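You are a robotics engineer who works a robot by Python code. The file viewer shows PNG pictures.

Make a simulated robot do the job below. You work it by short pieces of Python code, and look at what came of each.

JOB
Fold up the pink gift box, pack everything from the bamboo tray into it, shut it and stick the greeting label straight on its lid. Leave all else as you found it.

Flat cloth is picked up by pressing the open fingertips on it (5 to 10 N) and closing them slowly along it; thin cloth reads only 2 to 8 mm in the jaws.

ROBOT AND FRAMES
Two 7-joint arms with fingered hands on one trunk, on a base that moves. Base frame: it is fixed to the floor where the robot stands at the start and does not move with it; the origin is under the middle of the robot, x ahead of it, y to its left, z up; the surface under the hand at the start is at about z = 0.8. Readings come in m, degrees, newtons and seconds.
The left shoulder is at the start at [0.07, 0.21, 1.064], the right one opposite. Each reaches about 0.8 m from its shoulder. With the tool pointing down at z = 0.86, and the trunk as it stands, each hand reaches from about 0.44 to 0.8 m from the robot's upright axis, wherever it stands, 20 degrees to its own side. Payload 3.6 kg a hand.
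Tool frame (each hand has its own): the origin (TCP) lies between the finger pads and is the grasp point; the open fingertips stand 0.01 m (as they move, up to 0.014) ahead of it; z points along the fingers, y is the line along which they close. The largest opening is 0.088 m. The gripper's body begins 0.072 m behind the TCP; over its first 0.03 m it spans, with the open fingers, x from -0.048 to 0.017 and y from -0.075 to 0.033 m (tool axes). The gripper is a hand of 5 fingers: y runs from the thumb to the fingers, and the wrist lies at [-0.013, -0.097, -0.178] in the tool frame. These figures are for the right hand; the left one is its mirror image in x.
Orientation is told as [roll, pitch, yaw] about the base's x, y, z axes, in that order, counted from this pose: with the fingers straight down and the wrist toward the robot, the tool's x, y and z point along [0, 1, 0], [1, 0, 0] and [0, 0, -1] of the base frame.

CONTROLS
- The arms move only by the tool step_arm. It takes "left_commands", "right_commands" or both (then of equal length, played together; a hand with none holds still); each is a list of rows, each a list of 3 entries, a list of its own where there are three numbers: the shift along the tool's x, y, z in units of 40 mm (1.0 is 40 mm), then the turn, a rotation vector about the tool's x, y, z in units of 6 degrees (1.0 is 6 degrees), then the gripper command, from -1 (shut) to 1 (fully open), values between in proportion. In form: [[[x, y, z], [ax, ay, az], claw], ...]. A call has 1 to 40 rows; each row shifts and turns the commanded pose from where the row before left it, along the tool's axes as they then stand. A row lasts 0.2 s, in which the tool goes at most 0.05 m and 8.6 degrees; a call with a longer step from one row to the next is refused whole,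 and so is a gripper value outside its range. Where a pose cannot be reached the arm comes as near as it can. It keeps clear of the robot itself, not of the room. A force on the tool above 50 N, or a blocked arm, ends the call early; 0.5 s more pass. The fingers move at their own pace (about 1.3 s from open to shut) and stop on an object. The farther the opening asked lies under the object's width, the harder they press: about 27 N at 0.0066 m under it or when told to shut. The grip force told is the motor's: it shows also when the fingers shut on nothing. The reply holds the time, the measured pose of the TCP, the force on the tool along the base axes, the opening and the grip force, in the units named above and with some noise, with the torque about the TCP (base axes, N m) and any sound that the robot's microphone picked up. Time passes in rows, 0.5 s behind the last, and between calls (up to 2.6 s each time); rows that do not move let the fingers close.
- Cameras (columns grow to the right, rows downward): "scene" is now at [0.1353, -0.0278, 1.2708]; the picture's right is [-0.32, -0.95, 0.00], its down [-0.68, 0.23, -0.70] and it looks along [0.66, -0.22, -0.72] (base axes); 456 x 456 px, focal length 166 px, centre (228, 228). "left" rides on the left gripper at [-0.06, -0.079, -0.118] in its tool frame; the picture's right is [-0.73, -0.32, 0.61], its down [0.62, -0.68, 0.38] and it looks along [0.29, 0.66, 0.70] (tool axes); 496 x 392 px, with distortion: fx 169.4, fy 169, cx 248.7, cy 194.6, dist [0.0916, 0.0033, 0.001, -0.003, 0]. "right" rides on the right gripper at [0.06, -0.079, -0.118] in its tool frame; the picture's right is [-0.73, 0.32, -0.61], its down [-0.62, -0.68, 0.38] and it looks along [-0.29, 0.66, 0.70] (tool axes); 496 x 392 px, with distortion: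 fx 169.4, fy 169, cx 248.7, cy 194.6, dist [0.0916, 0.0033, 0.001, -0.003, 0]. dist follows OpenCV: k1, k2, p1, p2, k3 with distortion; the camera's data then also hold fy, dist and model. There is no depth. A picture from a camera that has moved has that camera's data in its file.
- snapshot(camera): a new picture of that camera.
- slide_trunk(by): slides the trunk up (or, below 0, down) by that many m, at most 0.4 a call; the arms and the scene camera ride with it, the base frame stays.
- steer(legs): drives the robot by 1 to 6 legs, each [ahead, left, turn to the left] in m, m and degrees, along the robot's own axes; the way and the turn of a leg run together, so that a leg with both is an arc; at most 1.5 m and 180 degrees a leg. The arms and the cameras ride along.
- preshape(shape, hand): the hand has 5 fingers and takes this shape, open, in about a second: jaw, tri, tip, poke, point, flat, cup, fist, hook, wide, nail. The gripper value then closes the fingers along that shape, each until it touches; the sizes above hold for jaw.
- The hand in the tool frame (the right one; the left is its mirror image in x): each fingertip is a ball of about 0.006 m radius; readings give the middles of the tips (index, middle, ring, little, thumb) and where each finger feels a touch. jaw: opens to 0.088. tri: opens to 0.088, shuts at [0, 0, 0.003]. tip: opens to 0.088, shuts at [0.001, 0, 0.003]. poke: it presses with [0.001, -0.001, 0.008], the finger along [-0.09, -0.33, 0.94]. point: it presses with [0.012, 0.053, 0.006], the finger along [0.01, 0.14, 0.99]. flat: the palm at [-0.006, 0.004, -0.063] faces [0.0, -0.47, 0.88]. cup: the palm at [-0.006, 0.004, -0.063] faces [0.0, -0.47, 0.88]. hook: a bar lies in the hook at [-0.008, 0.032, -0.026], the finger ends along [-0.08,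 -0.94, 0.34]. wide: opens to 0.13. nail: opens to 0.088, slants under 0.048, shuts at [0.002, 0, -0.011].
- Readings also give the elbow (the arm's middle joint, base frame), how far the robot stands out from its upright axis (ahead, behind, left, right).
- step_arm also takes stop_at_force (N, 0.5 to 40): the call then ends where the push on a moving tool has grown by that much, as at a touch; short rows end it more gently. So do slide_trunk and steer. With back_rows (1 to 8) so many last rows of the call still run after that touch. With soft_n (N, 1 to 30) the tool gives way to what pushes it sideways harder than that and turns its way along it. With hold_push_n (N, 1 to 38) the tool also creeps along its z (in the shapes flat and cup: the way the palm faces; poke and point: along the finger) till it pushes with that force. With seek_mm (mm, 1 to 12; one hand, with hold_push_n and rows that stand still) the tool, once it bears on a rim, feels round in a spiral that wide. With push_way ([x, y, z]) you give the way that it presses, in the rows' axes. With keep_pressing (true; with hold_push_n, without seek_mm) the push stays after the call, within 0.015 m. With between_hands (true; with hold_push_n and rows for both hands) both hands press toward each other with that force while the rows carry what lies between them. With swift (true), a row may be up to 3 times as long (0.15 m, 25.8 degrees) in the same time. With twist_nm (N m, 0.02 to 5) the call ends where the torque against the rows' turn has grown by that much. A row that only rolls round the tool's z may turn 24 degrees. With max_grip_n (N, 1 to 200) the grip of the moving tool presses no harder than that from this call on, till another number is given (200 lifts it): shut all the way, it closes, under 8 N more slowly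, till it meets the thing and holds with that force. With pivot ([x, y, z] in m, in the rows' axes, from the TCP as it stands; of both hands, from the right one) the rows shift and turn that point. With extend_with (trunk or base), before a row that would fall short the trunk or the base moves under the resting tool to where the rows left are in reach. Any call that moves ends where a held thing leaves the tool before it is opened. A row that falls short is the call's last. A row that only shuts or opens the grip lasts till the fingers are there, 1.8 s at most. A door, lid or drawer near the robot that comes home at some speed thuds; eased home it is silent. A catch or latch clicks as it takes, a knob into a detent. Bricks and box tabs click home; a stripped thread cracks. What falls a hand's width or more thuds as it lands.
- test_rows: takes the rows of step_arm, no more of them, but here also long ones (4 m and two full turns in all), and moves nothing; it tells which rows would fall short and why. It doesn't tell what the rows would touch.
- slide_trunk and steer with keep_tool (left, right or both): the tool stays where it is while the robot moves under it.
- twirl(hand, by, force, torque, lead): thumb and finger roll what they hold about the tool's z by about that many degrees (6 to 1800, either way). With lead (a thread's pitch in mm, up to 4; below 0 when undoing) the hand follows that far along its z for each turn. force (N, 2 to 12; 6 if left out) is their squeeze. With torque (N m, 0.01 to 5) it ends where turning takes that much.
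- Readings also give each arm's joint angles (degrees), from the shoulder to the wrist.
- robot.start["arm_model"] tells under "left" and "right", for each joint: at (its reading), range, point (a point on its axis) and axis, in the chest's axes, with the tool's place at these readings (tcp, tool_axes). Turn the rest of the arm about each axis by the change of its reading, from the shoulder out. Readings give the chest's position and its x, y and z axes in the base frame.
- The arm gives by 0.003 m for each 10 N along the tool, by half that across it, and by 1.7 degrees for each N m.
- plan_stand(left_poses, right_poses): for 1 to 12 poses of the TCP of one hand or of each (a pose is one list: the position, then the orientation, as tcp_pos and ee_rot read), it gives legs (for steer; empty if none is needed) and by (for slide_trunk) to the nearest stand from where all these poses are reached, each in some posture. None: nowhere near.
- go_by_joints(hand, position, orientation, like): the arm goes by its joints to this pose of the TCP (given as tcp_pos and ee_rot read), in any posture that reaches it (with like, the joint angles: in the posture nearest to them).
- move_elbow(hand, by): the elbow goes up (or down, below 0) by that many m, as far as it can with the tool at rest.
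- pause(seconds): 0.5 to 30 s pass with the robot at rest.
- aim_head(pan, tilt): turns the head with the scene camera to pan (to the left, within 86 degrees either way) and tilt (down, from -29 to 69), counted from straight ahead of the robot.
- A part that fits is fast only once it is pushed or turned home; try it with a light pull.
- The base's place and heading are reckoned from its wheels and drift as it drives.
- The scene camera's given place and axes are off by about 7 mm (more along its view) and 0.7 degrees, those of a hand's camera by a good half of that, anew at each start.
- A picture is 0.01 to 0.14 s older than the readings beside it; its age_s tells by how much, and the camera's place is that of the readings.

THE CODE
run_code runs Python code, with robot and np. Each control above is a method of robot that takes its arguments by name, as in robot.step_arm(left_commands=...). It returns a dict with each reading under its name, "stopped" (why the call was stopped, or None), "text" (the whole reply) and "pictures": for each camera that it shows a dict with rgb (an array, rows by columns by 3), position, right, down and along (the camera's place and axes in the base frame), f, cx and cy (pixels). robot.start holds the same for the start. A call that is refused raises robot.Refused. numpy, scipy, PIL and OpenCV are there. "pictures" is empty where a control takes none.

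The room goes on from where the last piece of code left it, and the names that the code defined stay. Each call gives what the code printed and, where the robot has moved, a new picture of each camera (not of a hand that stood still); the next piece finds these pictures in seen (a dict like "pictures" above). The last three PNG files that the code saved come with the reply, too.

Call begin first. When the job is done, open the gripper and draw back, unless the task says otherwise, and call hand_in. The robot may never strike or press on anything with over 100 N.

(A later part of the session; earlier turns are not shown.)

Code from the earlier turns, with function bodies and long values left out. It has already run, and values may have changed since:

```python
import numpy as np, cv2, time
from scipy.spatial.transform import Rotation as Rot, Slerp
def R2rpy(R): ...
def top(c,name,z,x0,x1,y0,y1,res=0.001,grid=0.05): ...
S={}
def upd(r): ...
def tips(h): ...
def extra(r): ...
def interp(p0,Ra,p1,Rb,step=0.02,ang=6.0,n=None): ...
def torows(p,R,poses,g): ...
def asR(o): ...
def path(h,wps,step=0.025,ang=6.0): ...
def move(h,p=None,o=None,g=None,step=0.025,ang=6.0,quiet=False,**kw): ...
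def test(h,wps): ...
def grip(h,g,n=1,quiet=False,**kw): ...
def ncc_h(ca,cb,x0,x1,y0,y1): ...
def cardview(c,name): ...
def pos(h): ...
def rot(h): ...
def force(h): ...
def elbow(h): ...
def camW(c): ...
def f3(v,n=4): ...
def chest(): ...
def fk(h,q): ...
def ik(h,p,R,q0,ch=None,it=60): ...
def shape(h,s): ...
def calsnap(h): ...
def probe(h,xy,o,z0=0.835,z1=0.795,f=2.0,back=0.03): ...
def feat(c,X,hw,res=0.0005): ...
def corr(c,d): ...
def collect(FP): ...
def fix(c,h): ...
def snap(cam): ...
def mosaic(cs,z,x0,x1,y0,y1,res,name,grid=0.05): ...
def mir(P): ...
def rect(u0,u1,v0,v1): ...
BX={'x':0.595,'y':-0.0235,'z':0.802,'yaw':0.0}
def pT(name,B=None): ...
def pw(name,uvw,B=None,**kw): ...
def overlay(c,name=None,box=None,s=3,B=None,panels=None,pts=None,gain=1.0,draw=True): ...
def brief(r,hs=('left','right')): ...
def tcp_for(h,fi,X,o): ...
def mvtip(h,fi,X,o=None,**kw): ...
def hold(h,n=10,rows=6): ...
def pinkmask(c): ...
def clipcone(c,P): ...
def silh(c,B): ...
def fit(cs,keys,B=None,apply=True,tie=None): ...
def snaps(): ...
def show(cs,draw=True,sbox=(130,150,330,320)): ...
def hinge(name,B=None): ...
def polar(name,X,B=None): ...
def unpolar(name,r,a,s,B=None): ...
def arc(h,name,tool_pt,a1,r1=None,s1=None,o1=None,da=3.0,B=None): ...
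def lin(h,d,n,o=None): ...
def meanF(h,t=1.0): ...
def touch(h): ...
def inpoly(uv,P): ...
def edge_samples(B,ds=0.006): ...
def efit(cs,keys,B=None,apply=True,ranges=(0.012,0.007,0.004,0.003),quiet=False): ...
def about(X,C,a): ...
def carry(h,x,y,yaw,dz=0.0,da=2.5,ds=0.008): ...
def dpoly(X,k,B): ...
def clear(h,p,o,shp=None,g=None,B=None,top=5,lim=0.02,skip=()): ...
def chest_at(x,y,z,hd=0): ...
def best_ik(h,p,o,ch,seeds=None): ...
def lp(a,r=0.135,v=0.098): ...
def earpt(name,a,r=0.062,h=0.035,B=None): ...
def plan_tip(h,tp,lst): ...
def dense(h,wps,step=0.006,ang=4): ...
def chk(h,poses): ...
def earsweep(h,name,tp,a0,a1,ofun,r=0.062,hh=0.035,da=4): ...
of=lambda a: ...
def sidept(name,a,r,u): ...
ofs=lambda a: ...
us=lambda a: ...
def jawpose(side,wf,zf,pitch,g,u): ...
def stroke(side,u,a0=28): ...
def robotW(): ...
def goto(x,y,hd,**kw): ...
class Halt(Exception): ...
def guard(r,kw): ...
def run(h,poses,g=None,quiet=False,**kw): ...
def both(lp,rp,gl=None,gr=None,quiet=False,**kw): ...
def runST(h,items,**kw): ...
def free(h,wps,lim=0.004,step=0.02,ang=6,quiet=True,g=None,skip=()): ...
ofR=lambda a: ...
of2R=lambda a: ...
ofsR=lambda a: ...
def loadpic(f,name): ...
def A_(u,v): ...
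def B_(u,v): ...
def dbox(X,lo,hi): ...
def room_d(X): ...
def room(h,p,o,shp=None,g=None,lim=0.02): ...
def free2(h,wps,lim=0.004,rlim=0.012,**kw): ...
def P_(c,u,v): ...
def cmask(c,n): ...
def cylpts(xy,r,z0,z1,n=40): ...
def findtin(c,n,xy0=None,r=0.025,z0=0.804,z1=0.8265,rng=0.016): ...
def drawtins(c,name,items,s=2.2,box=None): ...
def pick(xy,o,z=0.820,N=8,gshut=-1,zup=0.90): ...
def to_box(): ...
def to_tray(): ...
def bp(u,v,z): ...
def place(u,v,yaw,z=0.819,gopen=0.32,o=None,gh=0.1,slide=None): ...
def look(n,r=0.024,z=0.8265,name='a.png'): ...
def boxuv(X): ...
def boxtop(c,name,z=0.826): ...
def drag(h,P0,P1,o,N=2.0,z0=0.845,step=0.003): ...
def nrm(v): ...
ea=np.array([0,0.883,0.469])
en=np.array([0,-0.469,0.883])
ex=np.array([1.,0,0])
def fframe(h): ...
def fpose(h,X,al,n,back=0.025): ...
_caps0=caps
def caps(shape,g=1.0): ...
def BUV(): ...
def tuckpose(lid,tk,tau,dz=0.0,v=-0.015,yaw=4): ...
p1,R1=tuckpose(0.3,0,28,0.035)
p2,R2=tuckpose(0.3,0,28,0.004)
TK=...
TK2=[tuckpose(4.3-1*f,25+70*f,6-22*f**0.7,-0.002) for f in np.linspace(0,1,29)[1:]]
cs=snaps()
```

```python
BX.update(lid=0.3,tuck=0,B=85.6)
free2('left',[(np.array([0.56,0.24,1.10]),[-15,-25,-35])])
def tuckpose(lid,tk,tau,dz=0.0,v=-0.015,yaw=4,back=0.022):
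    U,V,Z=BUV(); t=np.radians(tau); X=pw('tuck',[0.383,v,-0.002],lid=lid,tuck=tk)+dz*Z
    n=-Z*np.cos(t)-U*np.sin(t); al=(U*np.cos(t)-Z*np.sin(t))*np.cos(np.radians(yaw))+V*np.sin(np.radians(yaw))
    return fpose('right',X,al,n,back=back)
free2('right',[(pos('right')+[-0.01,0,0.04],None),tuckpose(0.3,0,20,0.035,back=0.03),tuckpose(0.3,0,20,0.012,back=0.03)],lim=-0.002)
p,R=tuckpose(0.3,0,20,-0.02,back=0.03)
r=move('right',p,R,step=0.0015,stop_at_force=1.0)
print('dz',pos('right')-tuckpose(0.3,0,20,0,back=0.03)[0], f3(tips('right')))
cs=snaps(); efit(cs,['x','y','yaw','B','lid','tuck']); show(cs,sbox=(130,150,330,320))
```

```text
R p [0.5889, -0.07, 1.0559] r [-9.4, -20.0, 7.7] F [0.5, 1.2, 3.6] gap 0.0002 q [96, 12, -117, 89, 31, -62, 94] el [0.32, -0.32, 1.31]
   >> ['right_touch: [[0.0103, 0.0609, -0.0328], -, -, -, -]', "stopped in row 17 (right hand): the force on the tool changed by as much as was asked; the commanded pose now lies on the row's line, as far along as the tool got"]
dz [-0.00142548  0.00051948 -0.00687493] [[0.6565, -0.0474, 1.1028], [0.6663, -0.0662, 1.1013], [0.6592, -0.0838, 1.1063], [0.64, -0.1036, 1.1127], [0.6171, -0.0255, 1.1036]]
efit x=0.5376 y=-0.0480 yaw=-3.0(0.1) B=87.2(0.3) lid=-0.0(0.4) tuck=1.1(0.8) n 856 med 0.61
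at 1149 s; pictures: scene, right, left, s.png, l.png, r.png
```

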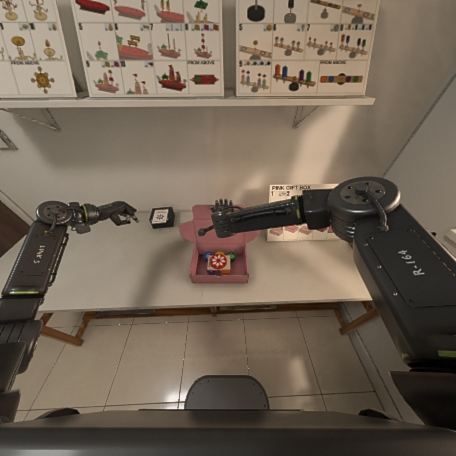

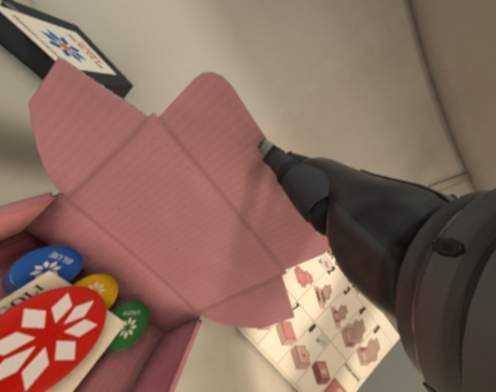

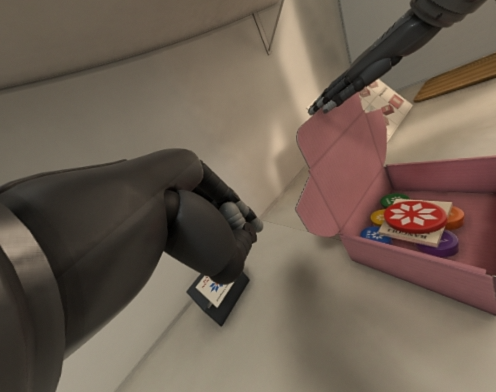

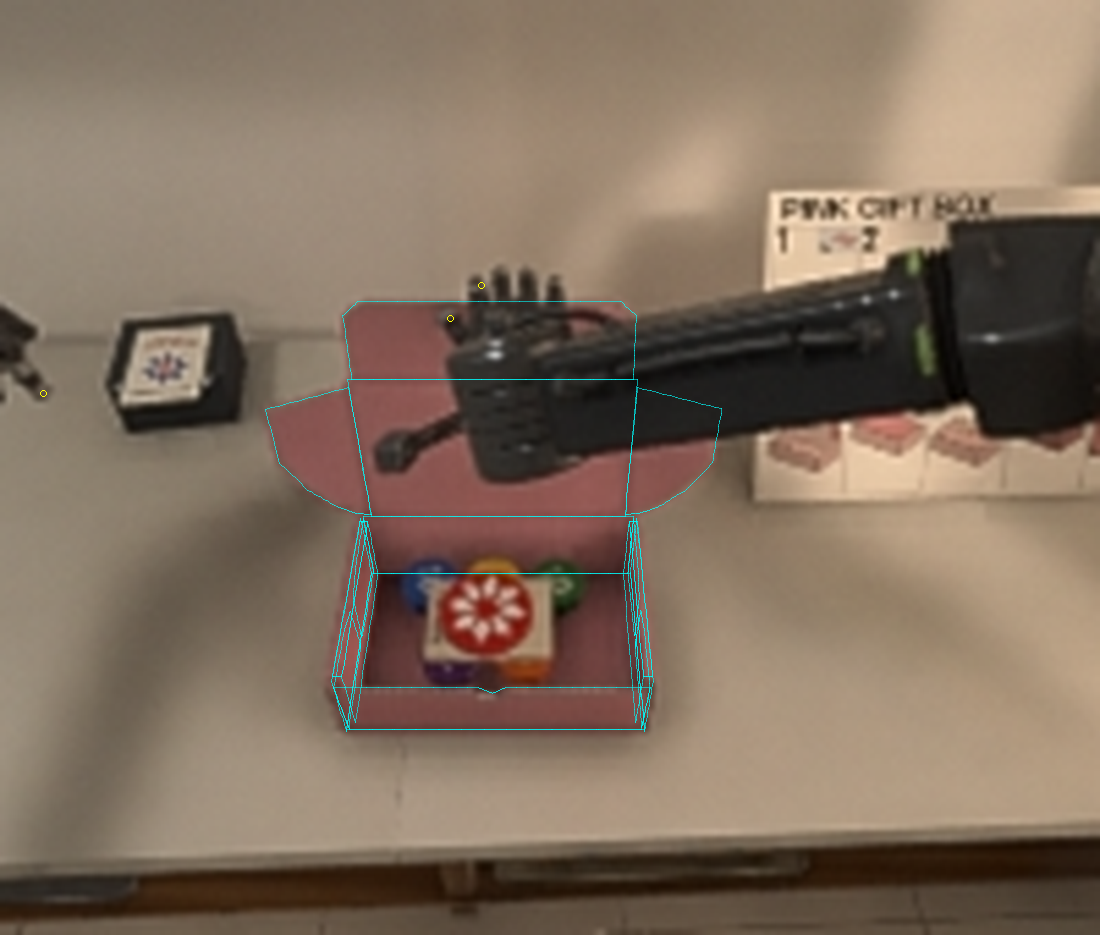

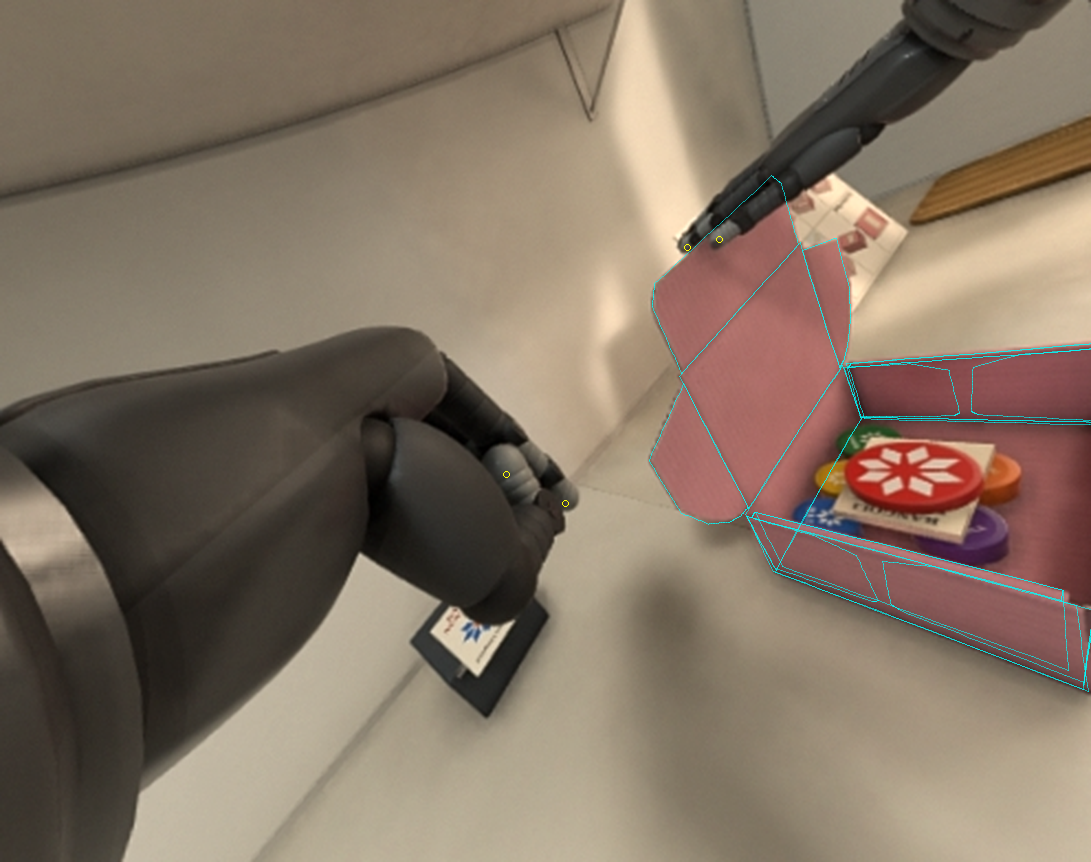

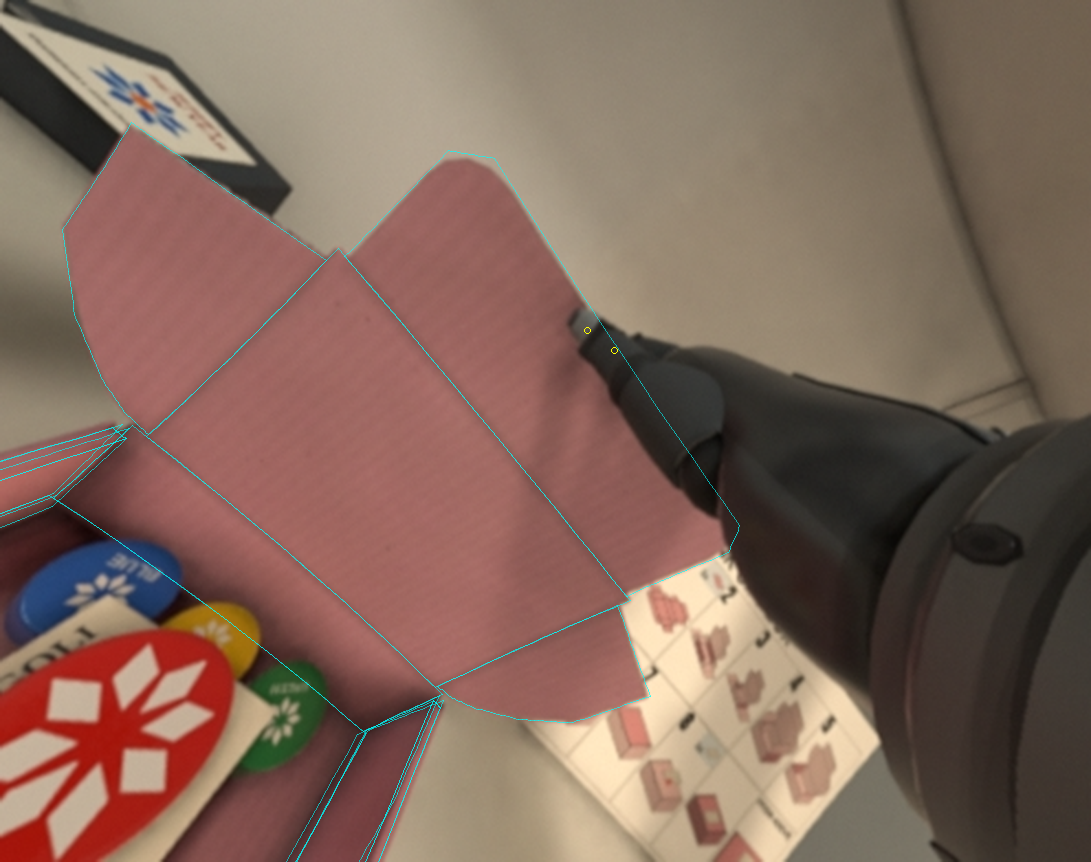

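```python
BX.update(B=86.2,lid=0.5,tuck=0.5)
Xc=np.array([0.0103,0.0609,-0.0328]); Rs=rot('right'); X0=pos('right')+Rs@Xc
print(f3(X0),f3(pw('tuck',[0.383,0,-0.002])))
off=X0-pw('tuck',[0.383,0,-0.002])
def tp2(lid,tk,tau,dz=0):
    U,V,Z=BUV(); R=Rot.from_rotvec(V*np.radians(tau-20)).as_matrix()@Rs
    X=pw('tuck',[0.383,0,-0.002],lid=lid,tuck=tk)+off+dz*Z
    return X-R@Xc,R
TK=[tp2(0.5+5*f,0.5+7*f,20,-0.0005*f) for f in np.linspace(0,1,9)[1:]]+[tp2(5.5-3*f,7.5+27.5*f,20-16*f,-0.0005-0.001*f) for f in np.linspace(0,1,13)[1:]]
TK2=[tp2(2.5,35+60*f,4-18*f**0.8,-0.0015) for f in np.linspace(0,1,25)[1:]]
chk('right',TK+TK2)
r=run('right',TK[:8]); r=run('right',TK[8:])
cs=snaps(); BX.update(lid=2.5,tuck=35); efit(cs,['x','y','yaw','B','lid','tuck']); show(cs[1:],sbox=(130,150,330,320))
```

```text
[0.6331, -0.0483, 1.1056] [0.6351, -0.0531, 1.1074]
every row is in reach
R p [0.5596, -0.0678, 1.0539] r [-9.2, -20.3, 7.6] F [-0.2, -0.5, 4.6] gap 0.0002 q [96, 13, -117, 96, 29, -68, 97] el [0.32, -0.32, 1.31]
   >> ['right_touch: [[0.0104, 0.06, -0.0336], -, -, -, -]']
R p [0.5537, -0.0672, 1.0388] r [-12.9, -36.5, 9.3] F [-1.9, -0.7, 10.1] gap 0.0002 q [89, 12, -121, 98, 5, -80, 108] el [0.32, -0.32, 1.27]
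   >> ['right_touch: [[0.0095, 0.0609, -0.0379], -, -, -, -]']
efit x=0.5381 y=-0.0470 yaw=-3.1(0.1) B=87.4(0.3) lid=12.0(0.5) tuck=6.7(0.6) n 741 med 0.61
at 1154 s; pictures: scene, right, l.png, r.png
```

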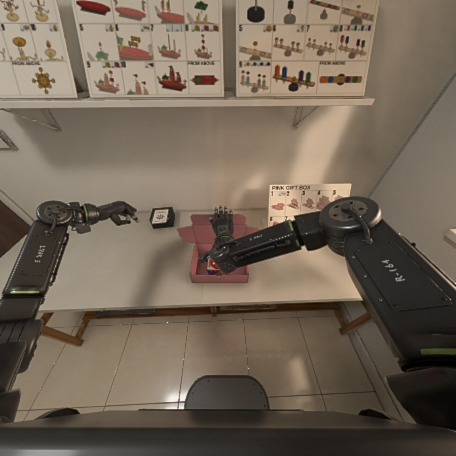

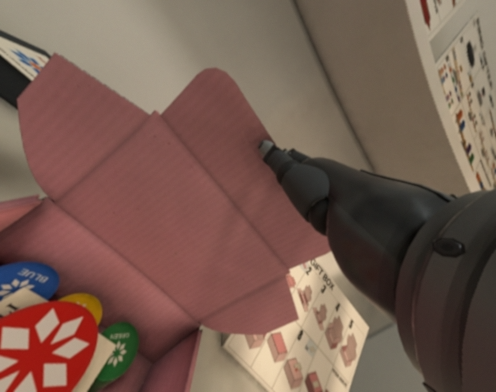

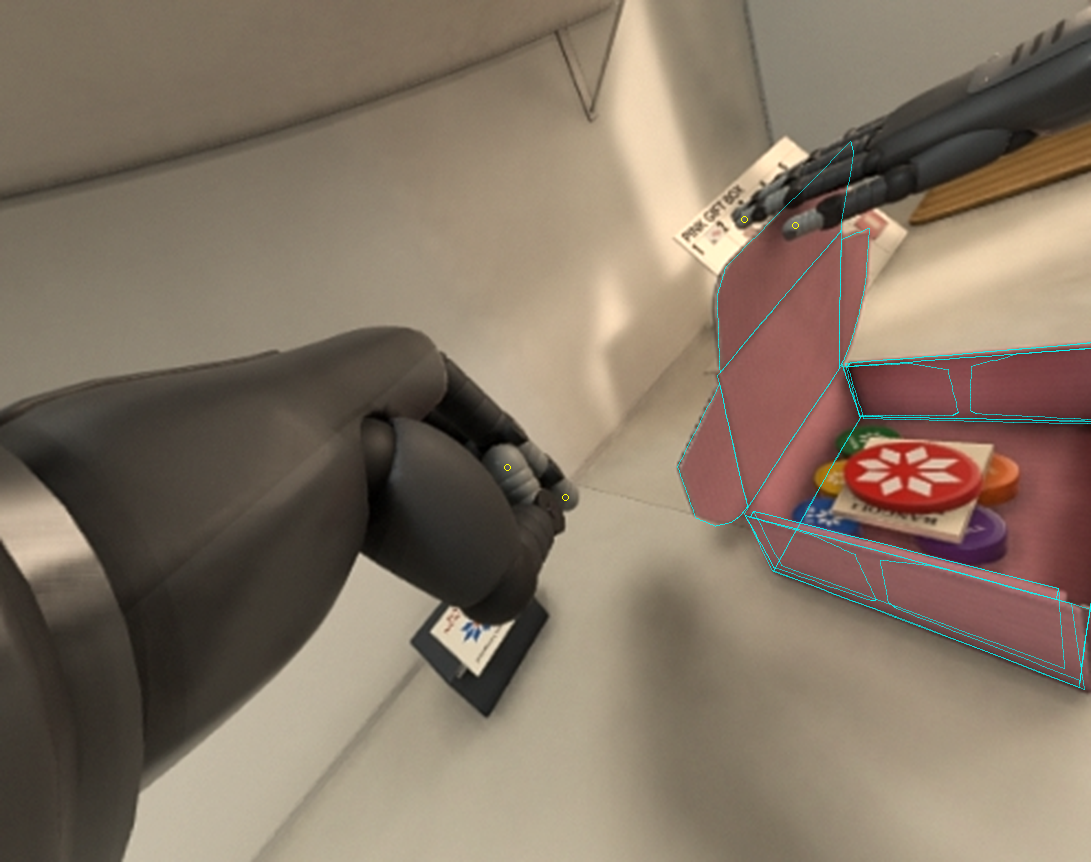

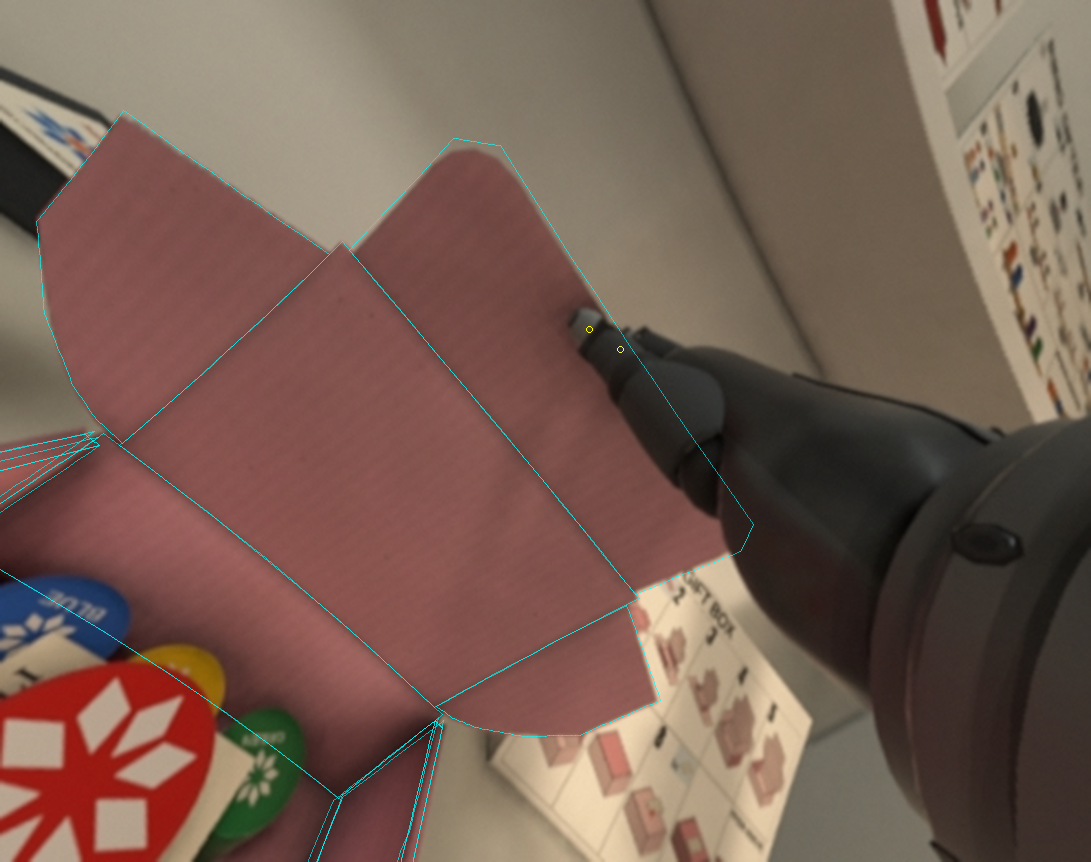

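```python
BX.update(B=86.2)
r=run('right',TK2[:4],stop_at_force=8); r=run('right',TK2[4:8],stop_at_force=8)
cs=snaps(); BX.update(lid=3,tuck=52); fit(cs,['lid','tuck']); efit(cs,['x','y','yaw','B','lid','tuck']); show(cs[1:],sbox=(130,150,330,320))
```

```text
R p [0.5537, -0.0674, 1.0388] r [-12.8, -38.8, 9.4] F [-0.4, 1.8, 9.0] gap 0.0807 q [86, 13, -119, 98, 1, -81, 107] el [0.32, -0.32, 1.26]
   >> ['right_touch: [[0.011, 0.057, -0.0354], -, -, -, -]', "stopped in row 3 (right hand): the force on the tool changed by as much as was asked; the commanded pose now lies on the row's line, as far along as the tool got"]
R p [0.5502, -0.0665, 1.0332] r [-13.2, -40.0, 9.7] F [-1.4, -0.2, 7.7] gap 0.0 q [38, 14, -64, 98, -31, -69, 61] el [0.21, -0.32, 1.07]
   >> ['right_touch: [[0.011, 0.0565, -0.0377], -, -, -, -]', "stopped in row 2 (right hand): the force on the tool changed by as much as was asked; the commanded pose now lies on the row's line, as far along as the tool got"]
fit {'lid': 10.5, 'tuck': 28.8} 21178 -> 16689
efit x=0.5361 y=-0.0462 yaw=-3.4(0.1) B=85.2(0.4) lid=12.2(0.5) tuck=25.9(0.5) n 807 med 0.54
at 1158 s; pictures: scene, right, l.png, r.png
```

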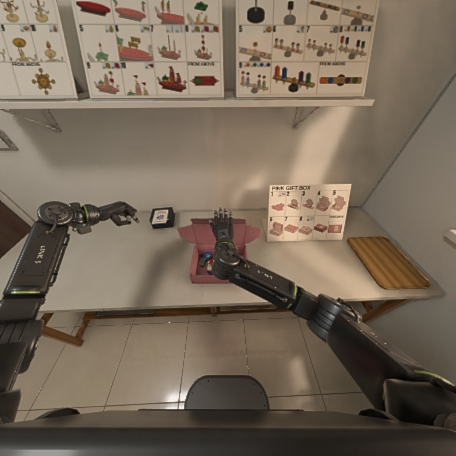

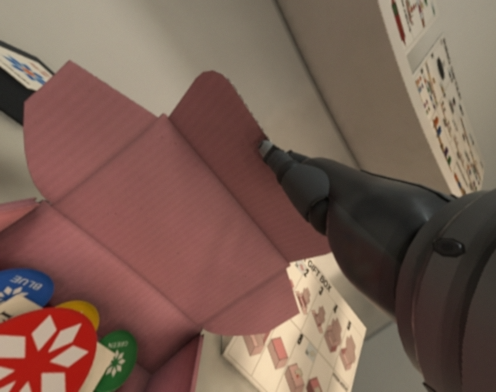

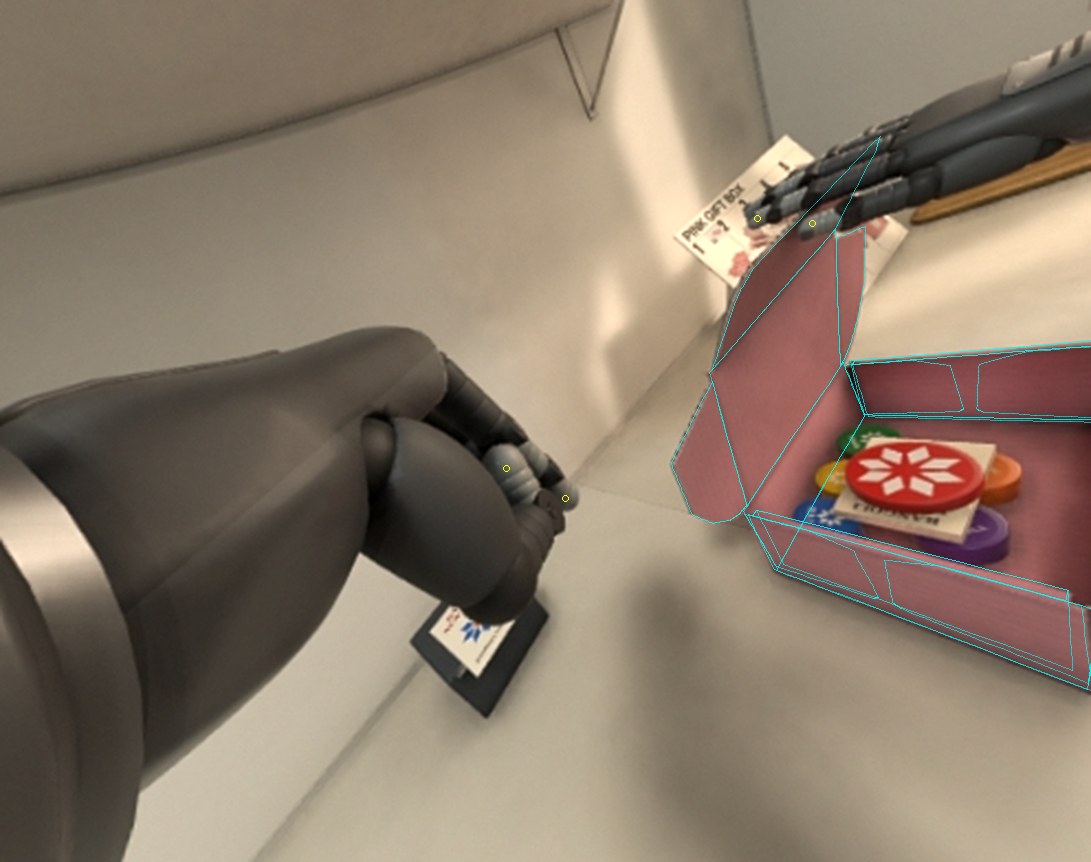

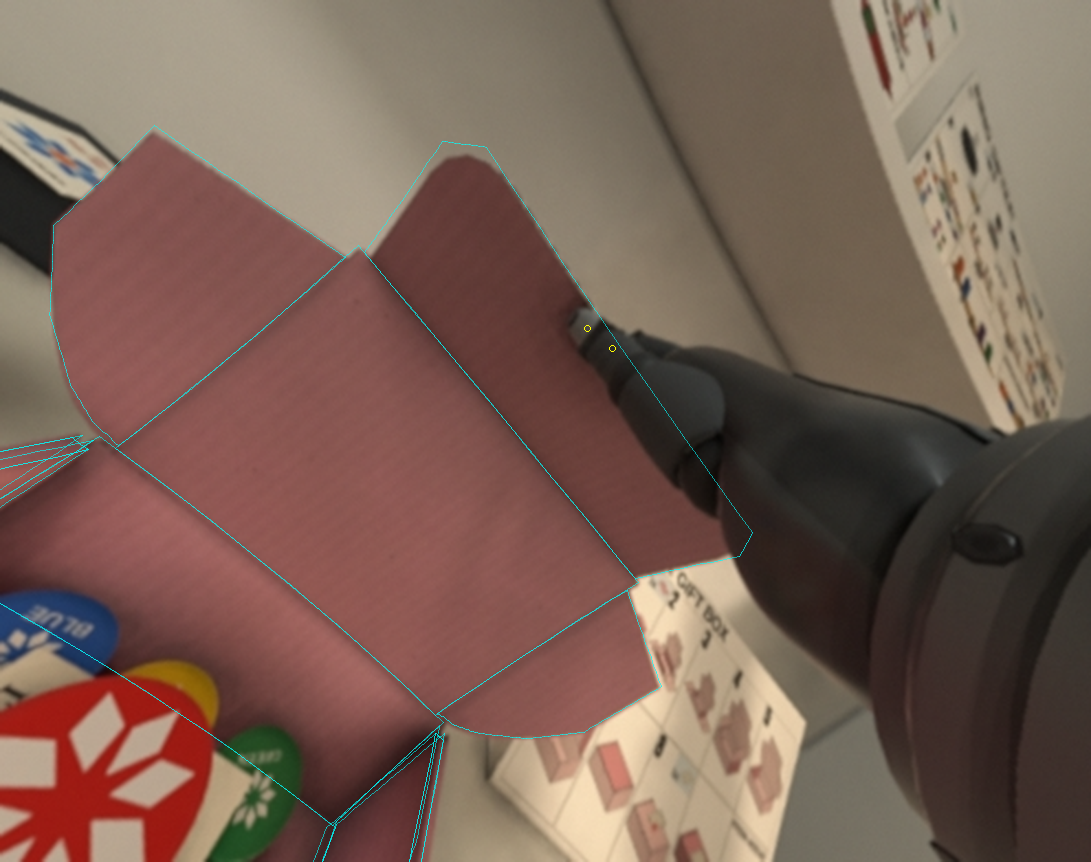

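```python
print([f3(p-pos('right'),3) for p,R in TK2[3:7]])
r=run('right',TK2[5:15])
cs=snaps(); BX.update(lid=8,tuck=62); fit(cs,['lid','tuck']); efit(cs,['x','y','yaw','B','lid','tuck']); show(cs[1:],sbox=(130,150,330,320))
```

```text
[[-0.001, -0.001, -0.009], [-0.002, -0.001, -0.011], [-0.003, -0.001, -0.014], [-0.004, -0.001, -0.016]]
R p [0.5395, -0.0679, 0.9935] r [-17.3, -47.4, 12.5] F [-1.1, 1.6, 4.6] gap 0.0807 q [33, 14, -68, 93, -48, -64, 73] el [0.19, -0.32, 1.05]
   >> ['right_touch: [[0.01, 0.0546, -0.0377], -, -, -, -]']
fit {'lid': 7.2, 'tuck': 71.8} 19399 -> 18182
efit x=0.5365 y=-0.0469 yaw=-3.4(0.1) B=84.4(0.4) lid=9.4(0.5) tuck=70.7(0.4) n 776 med 0.61
at 1160 s; pictures: scene, right, l.png, r.png
```

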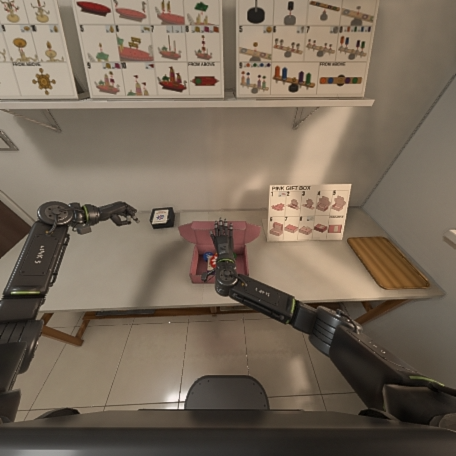

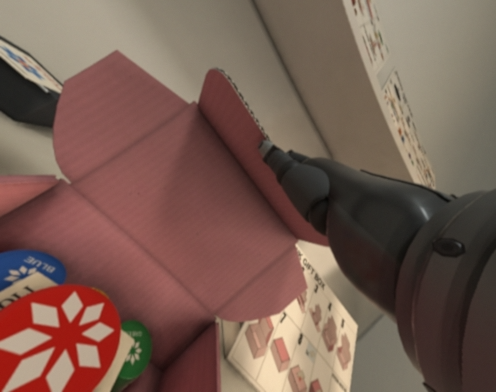

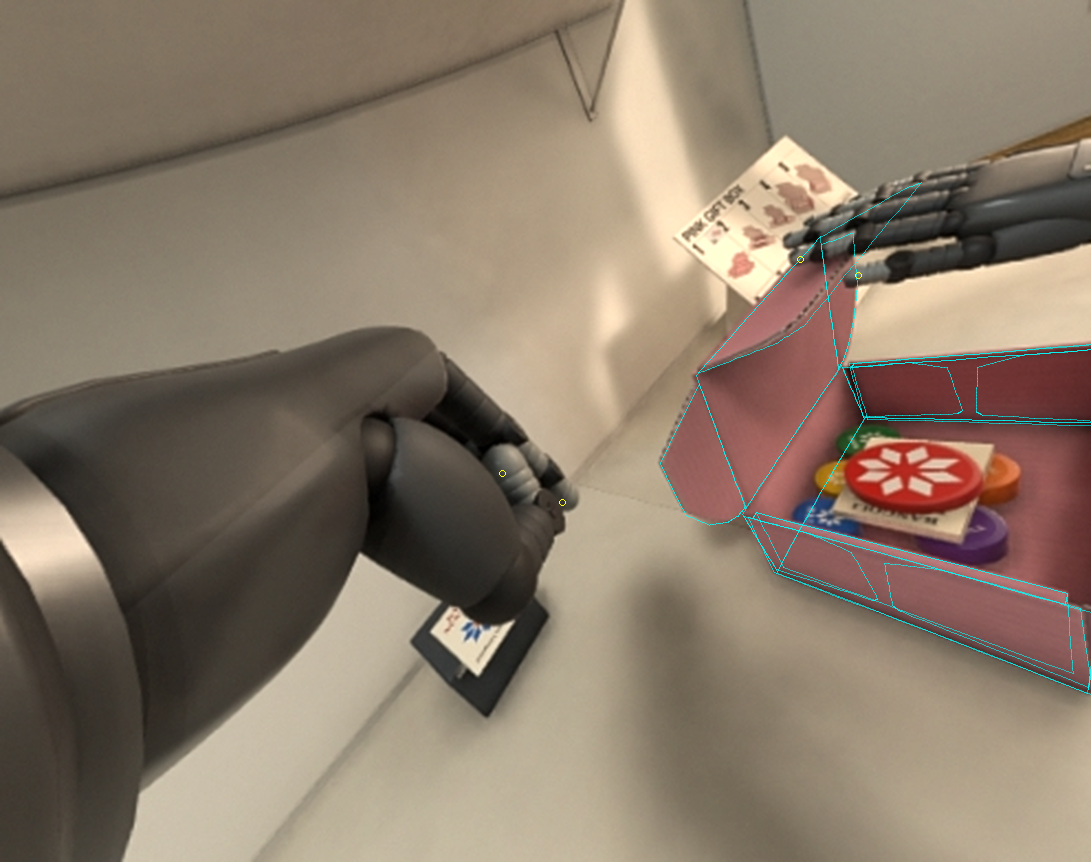

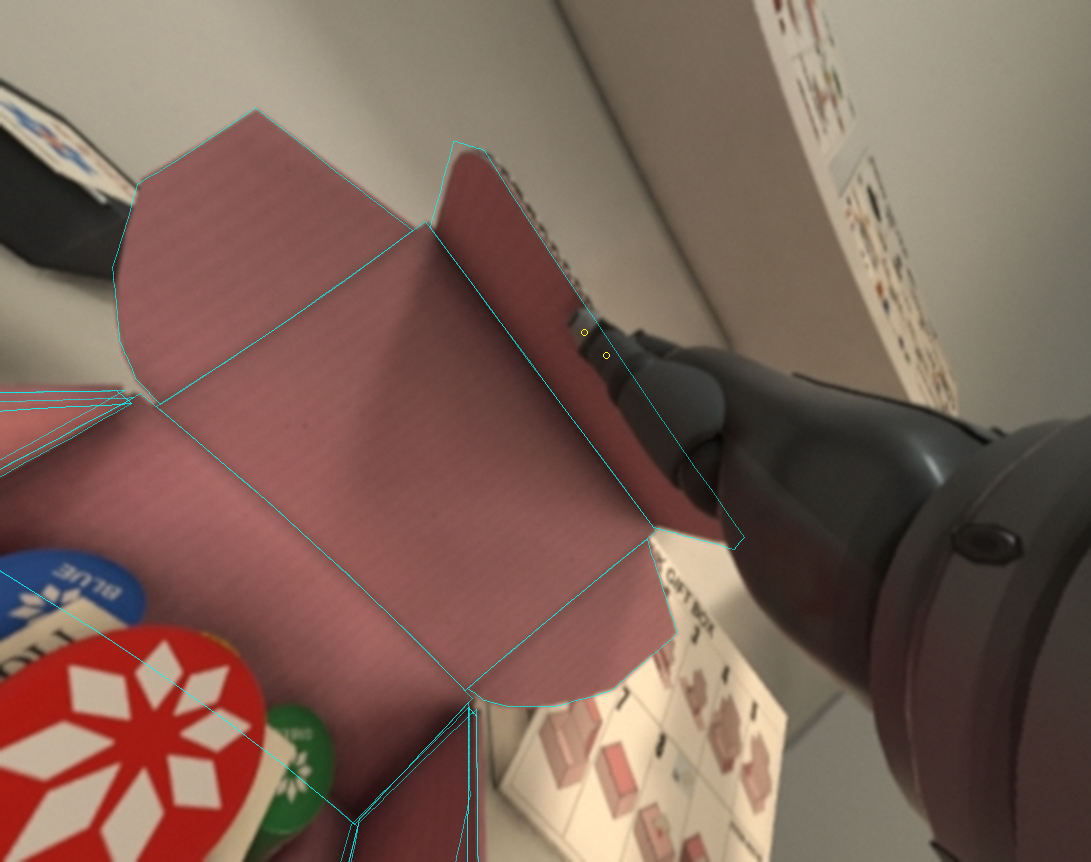

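```python
r=upd(robot.pause(seconds=1.5)); print(f3(meanF('right'),2))
r=run('right',TK2[15:])
r=upd(robot.pause(seconds=1.5)); print(f3(meanF('right'),2))
cs=snaps(); BX.update(lid=8,tuck=92); fit(cs,['lid','tuck']); efit(cs,['x','y','yaw','B','lid','tuck']); show(cs[1:],sbox=(130,150,330,320))
```

```text
[-0.76, 1.36, 3.2]
R p [0.5421, -0.0676, 0.9644] r [-19.8, -53.1, 14.1] F [-0.5, 0.5, 2.1] gap 0.0809 q [32, 13, -71, 84, -60, -63, 85] el [0.18, -0.31, 1.04]
   >> ['right_touch: [[0.01, 0.056, -0.0398], -, -, -, -]']
[-0.64, 0.71, 2.53]
fit {'lid': 8.8, 'tuck': 96.5} 19676 -> 18834
efit x=0.5369 y=-0.0471 yaw=-3.3(0.1) B=84.7(0.4) lid=8.6(0.6) tuck=96.4(0.4) n 824 med 0.6
at 1168 s; pictures: scene, right, l.png, r.png
```

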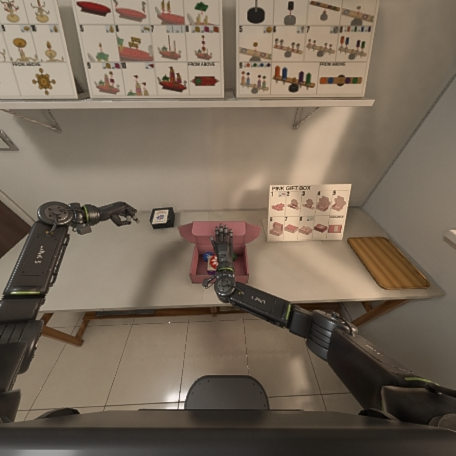

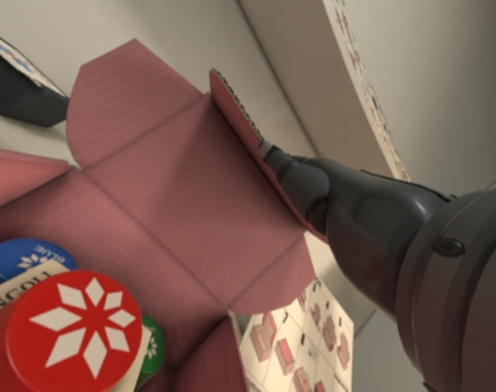

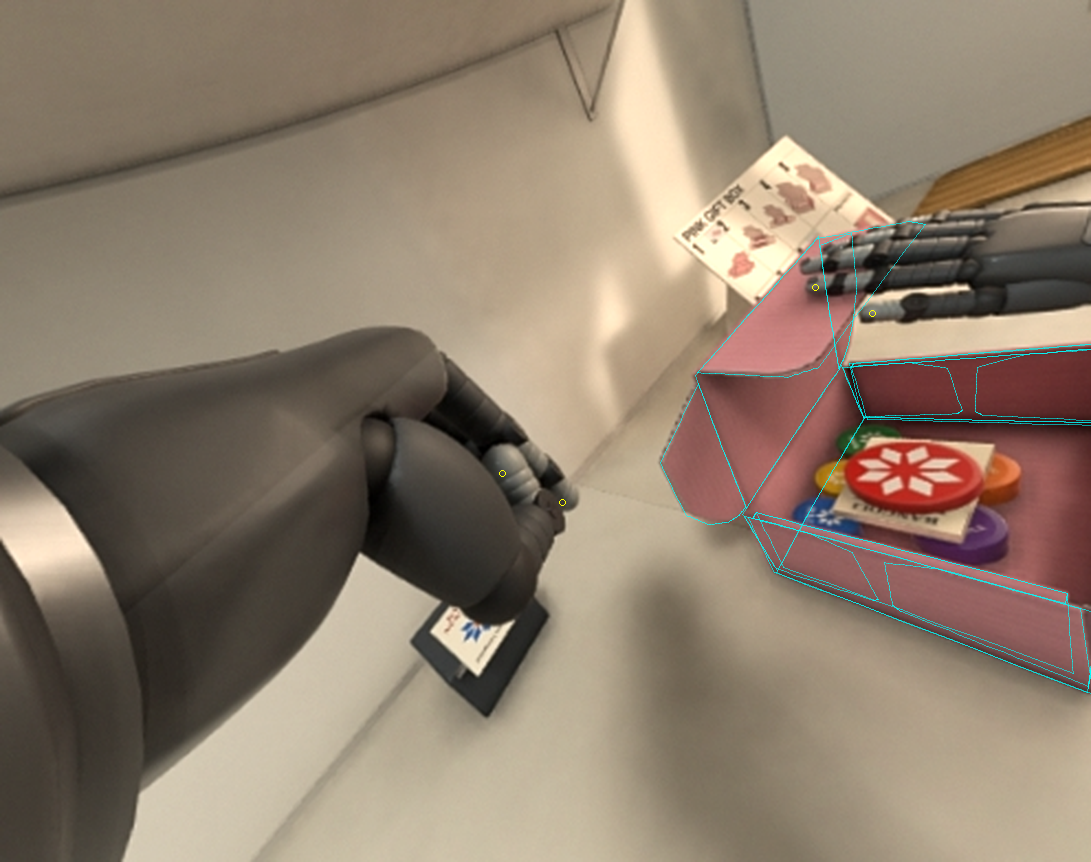

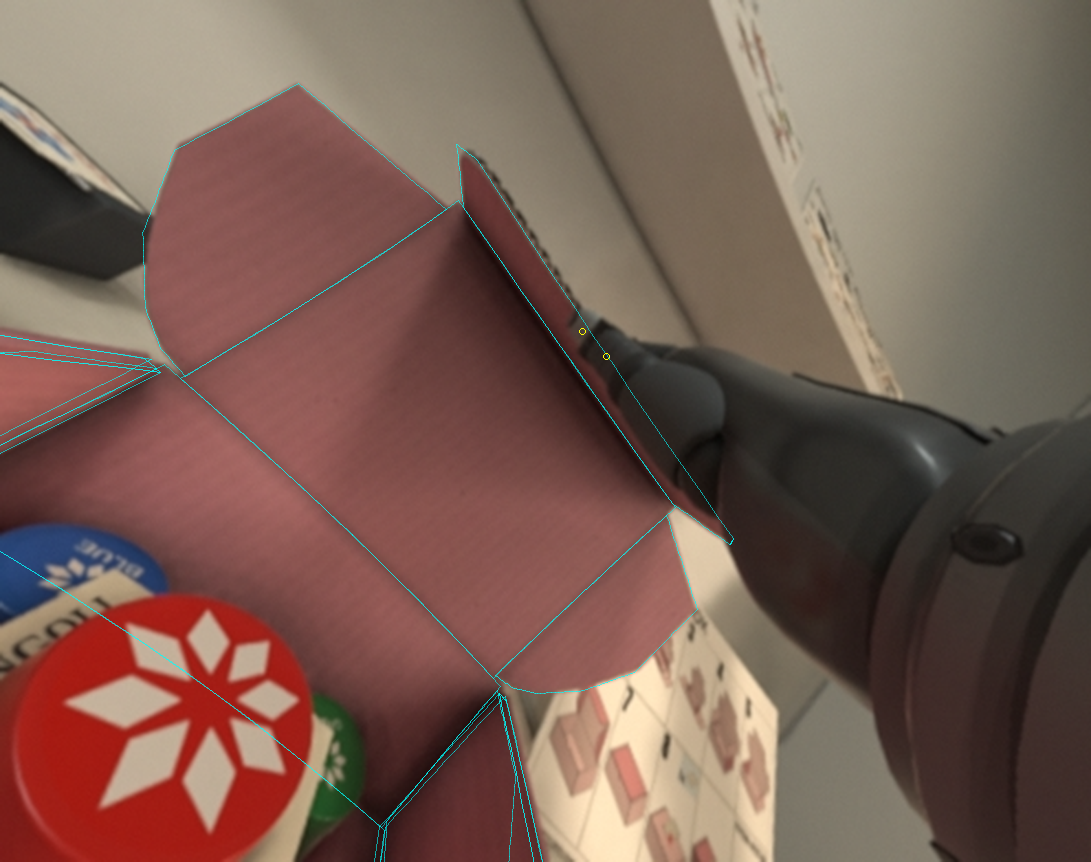

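```python
r=run('right',TK2[::-1][1:20:2],quiet=True)
move('right',pos('right')+[0,0,0.025],None,step=0.008)
cs=snaps(); BX.update(lid=2,tuck=63); fit(cs,['lid','tuck']); efit(cs,['x','y','yaw','B','lid','tuck']); show(cs[1:2],sbox=(130,150,330,320))
```

```text
R p [0.5487, -0.0702, 1.0452] r [-14.3, -40.5, 10.2] F [0.2, -0.4, 0.0] gap 0.0808 q [38, 14, -63, 101, -31, -70, 59] el [0.21, -0.32, 1.07]
fit {'lid': 4.2, 'tuck': 67.5} 17526 -> 14751
efit x=0.5366 y=-0.0467 yaw=-3.3(0.1) B=84.7(0.4) lid=5.1(0.5) tuck=66.9(0.3) n 803 med 0.62
at 1171 s; pictures: scene, right, l.png
```

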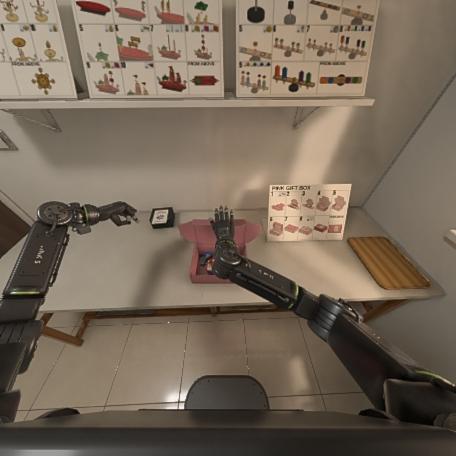

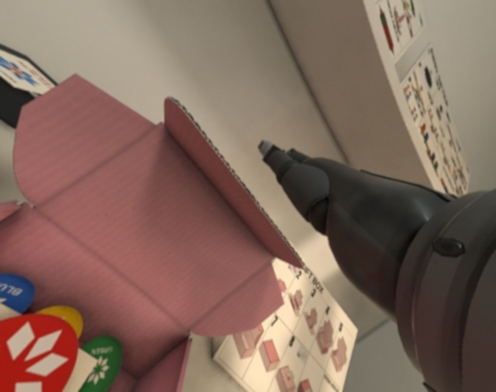

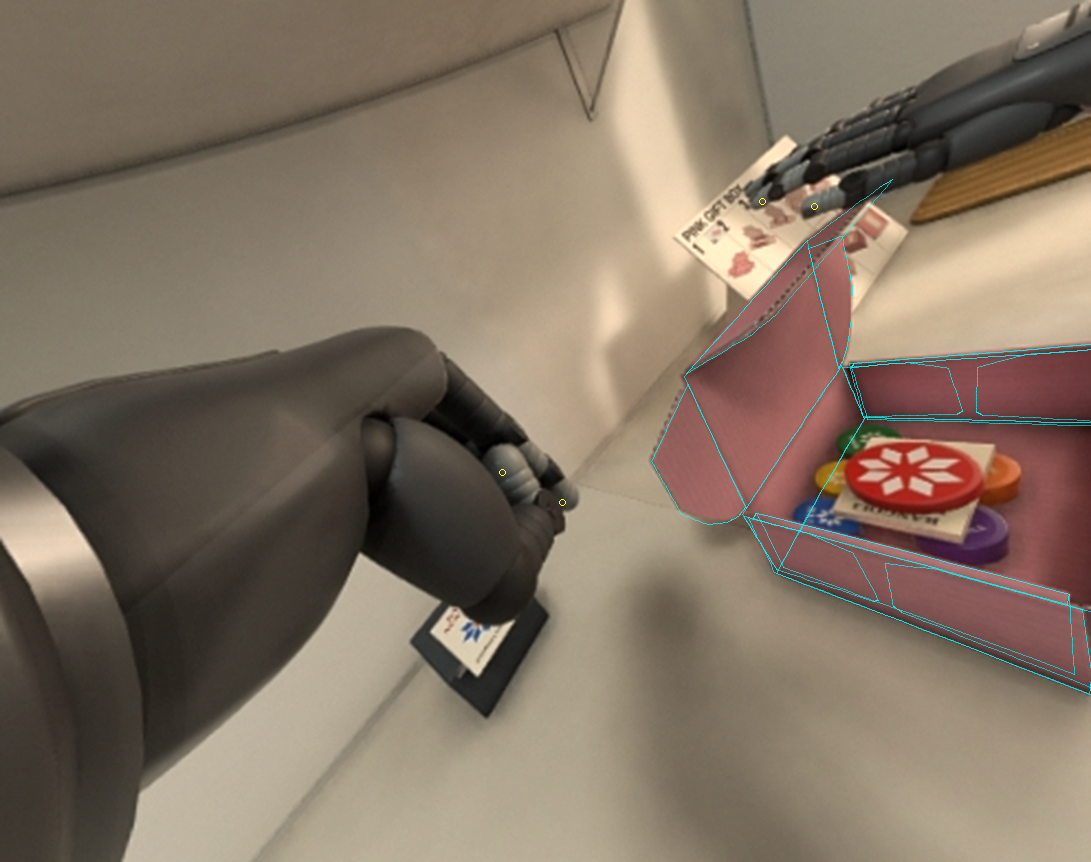

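```python
Xc=np.array([0.0100,0.0600,-0.0335])
def cp_(lid,tau,out=0):
    U,V,Z=BUV(); R=Rot.from_rotvec(V*np.radians(tau-20)).as_matrix()@Rs; t=np.radians(tau)
    X=pw('lid',[0.311,0.0,-0.003],lid=lid)+out*(Z*np.cos(t)+U*np.sin(t))
    return X-R@Xc,R
free2('right',[(pos('right')+[0.03,0,0.015],cp_(5,42)[1]),cp_(5,42,0.04),cp_(5,42,0.010)],lim=-0.002)
LP=[cp_(5,42,0.005),cp_(5,42,0.0)]+[cp_(l,42-0.2*(l-5),-0.001) for l in np.arange(7.5,43,2.5)]
chk('right',LP)
r=run('right',LP[:9]); r=upd(robot.pause(seconds=1)); print(f3(meanF('right'),2))
r=run('right',LP[9:]); r=upd(robot.pause(seconds=1)); print(f3(meanF('right'),2))
cs=snaps(); BX.update(lid=40); fit(cs,['lid','tuck']); efit(cs,['x','y','yaw','B','lid','tuck']); show(cs[1:],sbox=(130,150,330,320))
```

```text
Traceback (most recent call last):
  File "code142", line 6, in <module>
    free2('right',[(pos('right')+[0.03,0,0.015],cp_(5,42)[1]),cp_(5,42,0.04),cp_(5,42,0.010)],lim=-0.002)
    ~~~~~^^^^^^^^^^^^^^^^^^^^^^^^^^^^^^^^^^^^^^^^^^^^^^^^^^^^^^^^^^^^^^^^^^^^^^^^^^^^^^^^^^^^^^^^^^^^^^^^
  File "code101", line 22, in free2
    return free(h,wps,lim,**kw)
  File "code66", line 5, in free
    if bad: raise Halt('clearance '+str(bad[:6]))
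            ^^^^^^^^^^^^^^^^^^^^^^^^^^^^^^^^^^^^^
Halt: clearance [(18, (-8, 'th1', 'tuck'))]
at 1171 s; pictures: none, as the robot has not moved
```

```python
for w in (cp_(5,42,0.05),cp_(5,42,0.01),cp_(5,42,0.0),cp_(42,34,0)): print(f3(w[0],3),f3(R2rpy(w[1]),0),clear('right',*w))
print(f3(pos('right')))
free2('right',[(pos('right')+[0.0,0,0.04],None),cp_(5,42,0.06),cp_(5,42,0.010)],lim=-0.002)
LP=[cp_(5,42,0.005),cp_(5,42,0.0)]+[cp_(l,42-0.2*(l-5),-0.001) for l in np.arange(7.5,43,2.5)]
chk('right',LP)
r=run('right',LP[:9]); r=upd(robot.pause(seconds=1)); print(f3(meanF('right'),2))
r=run('right',LP[9:]); r=upd(robot.pause(seconds=1)); print(f3(meanF('right'),2))
cs=snaps(); BX.update(lid=40); fit(cs,['lid','tuck']); efit(cs,['x','y','yaw','B','lid','tuck']); show(cs[1:],sbox=(130,150,330,320))
```

```text
[0.6, -0.074, 1.042] [-5.0, 2.0, 7.0] []
[0.574, -0.073, 1.012] [-5.0, 2.0, 7.0] [(-8, 'th1', 'tuck'), (3, 'f3_0', 'lid')]
[0.567, -0.072, 1.005] [-5.0, 2.0, 7.0] [(-13, 'th0', 'tuck'), (-6, 'f3_0', 'lid')]
[0.478, -0.067, 0.969] [-7.0, -6.0, 7.0] []
[0.5487, -0.0702, 1.0452]
Traceback (most recent call last):
  File "code143", line 3, in <module>
    free2('right',[(pos('right')+[0.0,0,0.04],None),cp_(5,42,0.06),cp_(5,42,0.010)],lim=-0.002)
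    ~~~~~^^^^^^^^^^^^^^^^^^^^^^^^^^^^^^^^^^^^^^^^^^^^^^^^^^^^^^^^^^^^^^^^^^^^^^^^^^^^^^^^^^^^^^
  File "code101", line 22, in free2
    return free(h,wps,lim,**kw)
  File "code66", line 5, in free
    if bad: raise Halt('clearance '+str(bad[:6]))
            ^^^^^^^^^^^^^^^^^^^^^^^^^^^^^^^^^^^^^
Halt: clearance [(22, (-8, 'th1', 'tuck'))]
at 1171 s; pictures: none, as the robot has not moved
```

```python
for t0 in (50,55,60,65):
    print(t0,clear('right',*cp_(5,t0,0.0)),f3(R2rpy(cp_(5,t0)[1]),0))
t0=60
LP=[cp_(5,t0,0.005),cp_(5,t0,0.0)]+[cp_(l,t0-0.7*(l-5),-0.001) for l in np.arange(7.5,43,2.5)]
for l in (15,25,35): print(l,clear('right',*cp_(l,t0-0.7*(l-5),0.0),B=dict(lid=l)))
chk('right',path('right',[(pos('right')+[0.0,0,0.04],None),cp_(5,t0,0.06),cp_(5,t0,0.010)],0.04,8)+LP[::2])
```

```text
50 [(-9, 'th1', 'tuck'), (-6, 'f3_0', 'lid')] [-4.0, 9.0, 7.0]
55 [(-9, 'th1', 'tuck'), (-5, 'f3_0', 'lid')] [-3.0, 14.0, 7.0]
60 [(-8, 'th1', 'tuck'), (-5, 'f3_0', 'lid')] [-2.0, 19.0, 8.0]
65 [(-9, 'th1', 'tuck'), (-5, 'f3_0', 'lid')] [-1.0, 24.0, 8.0]
15 [(-9, 'th1', 'tuck'), (-5, 'f3_0', 'lid')]
25 [(-8, 'th1', 'tuck'), (-5, 'f3_0', 'lid')]
35 [(-7, 'th1', 'tuck'), (-6, 'f3_0', 'lid')]
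every row is in reach
at 1171 s; pictures: scene
```

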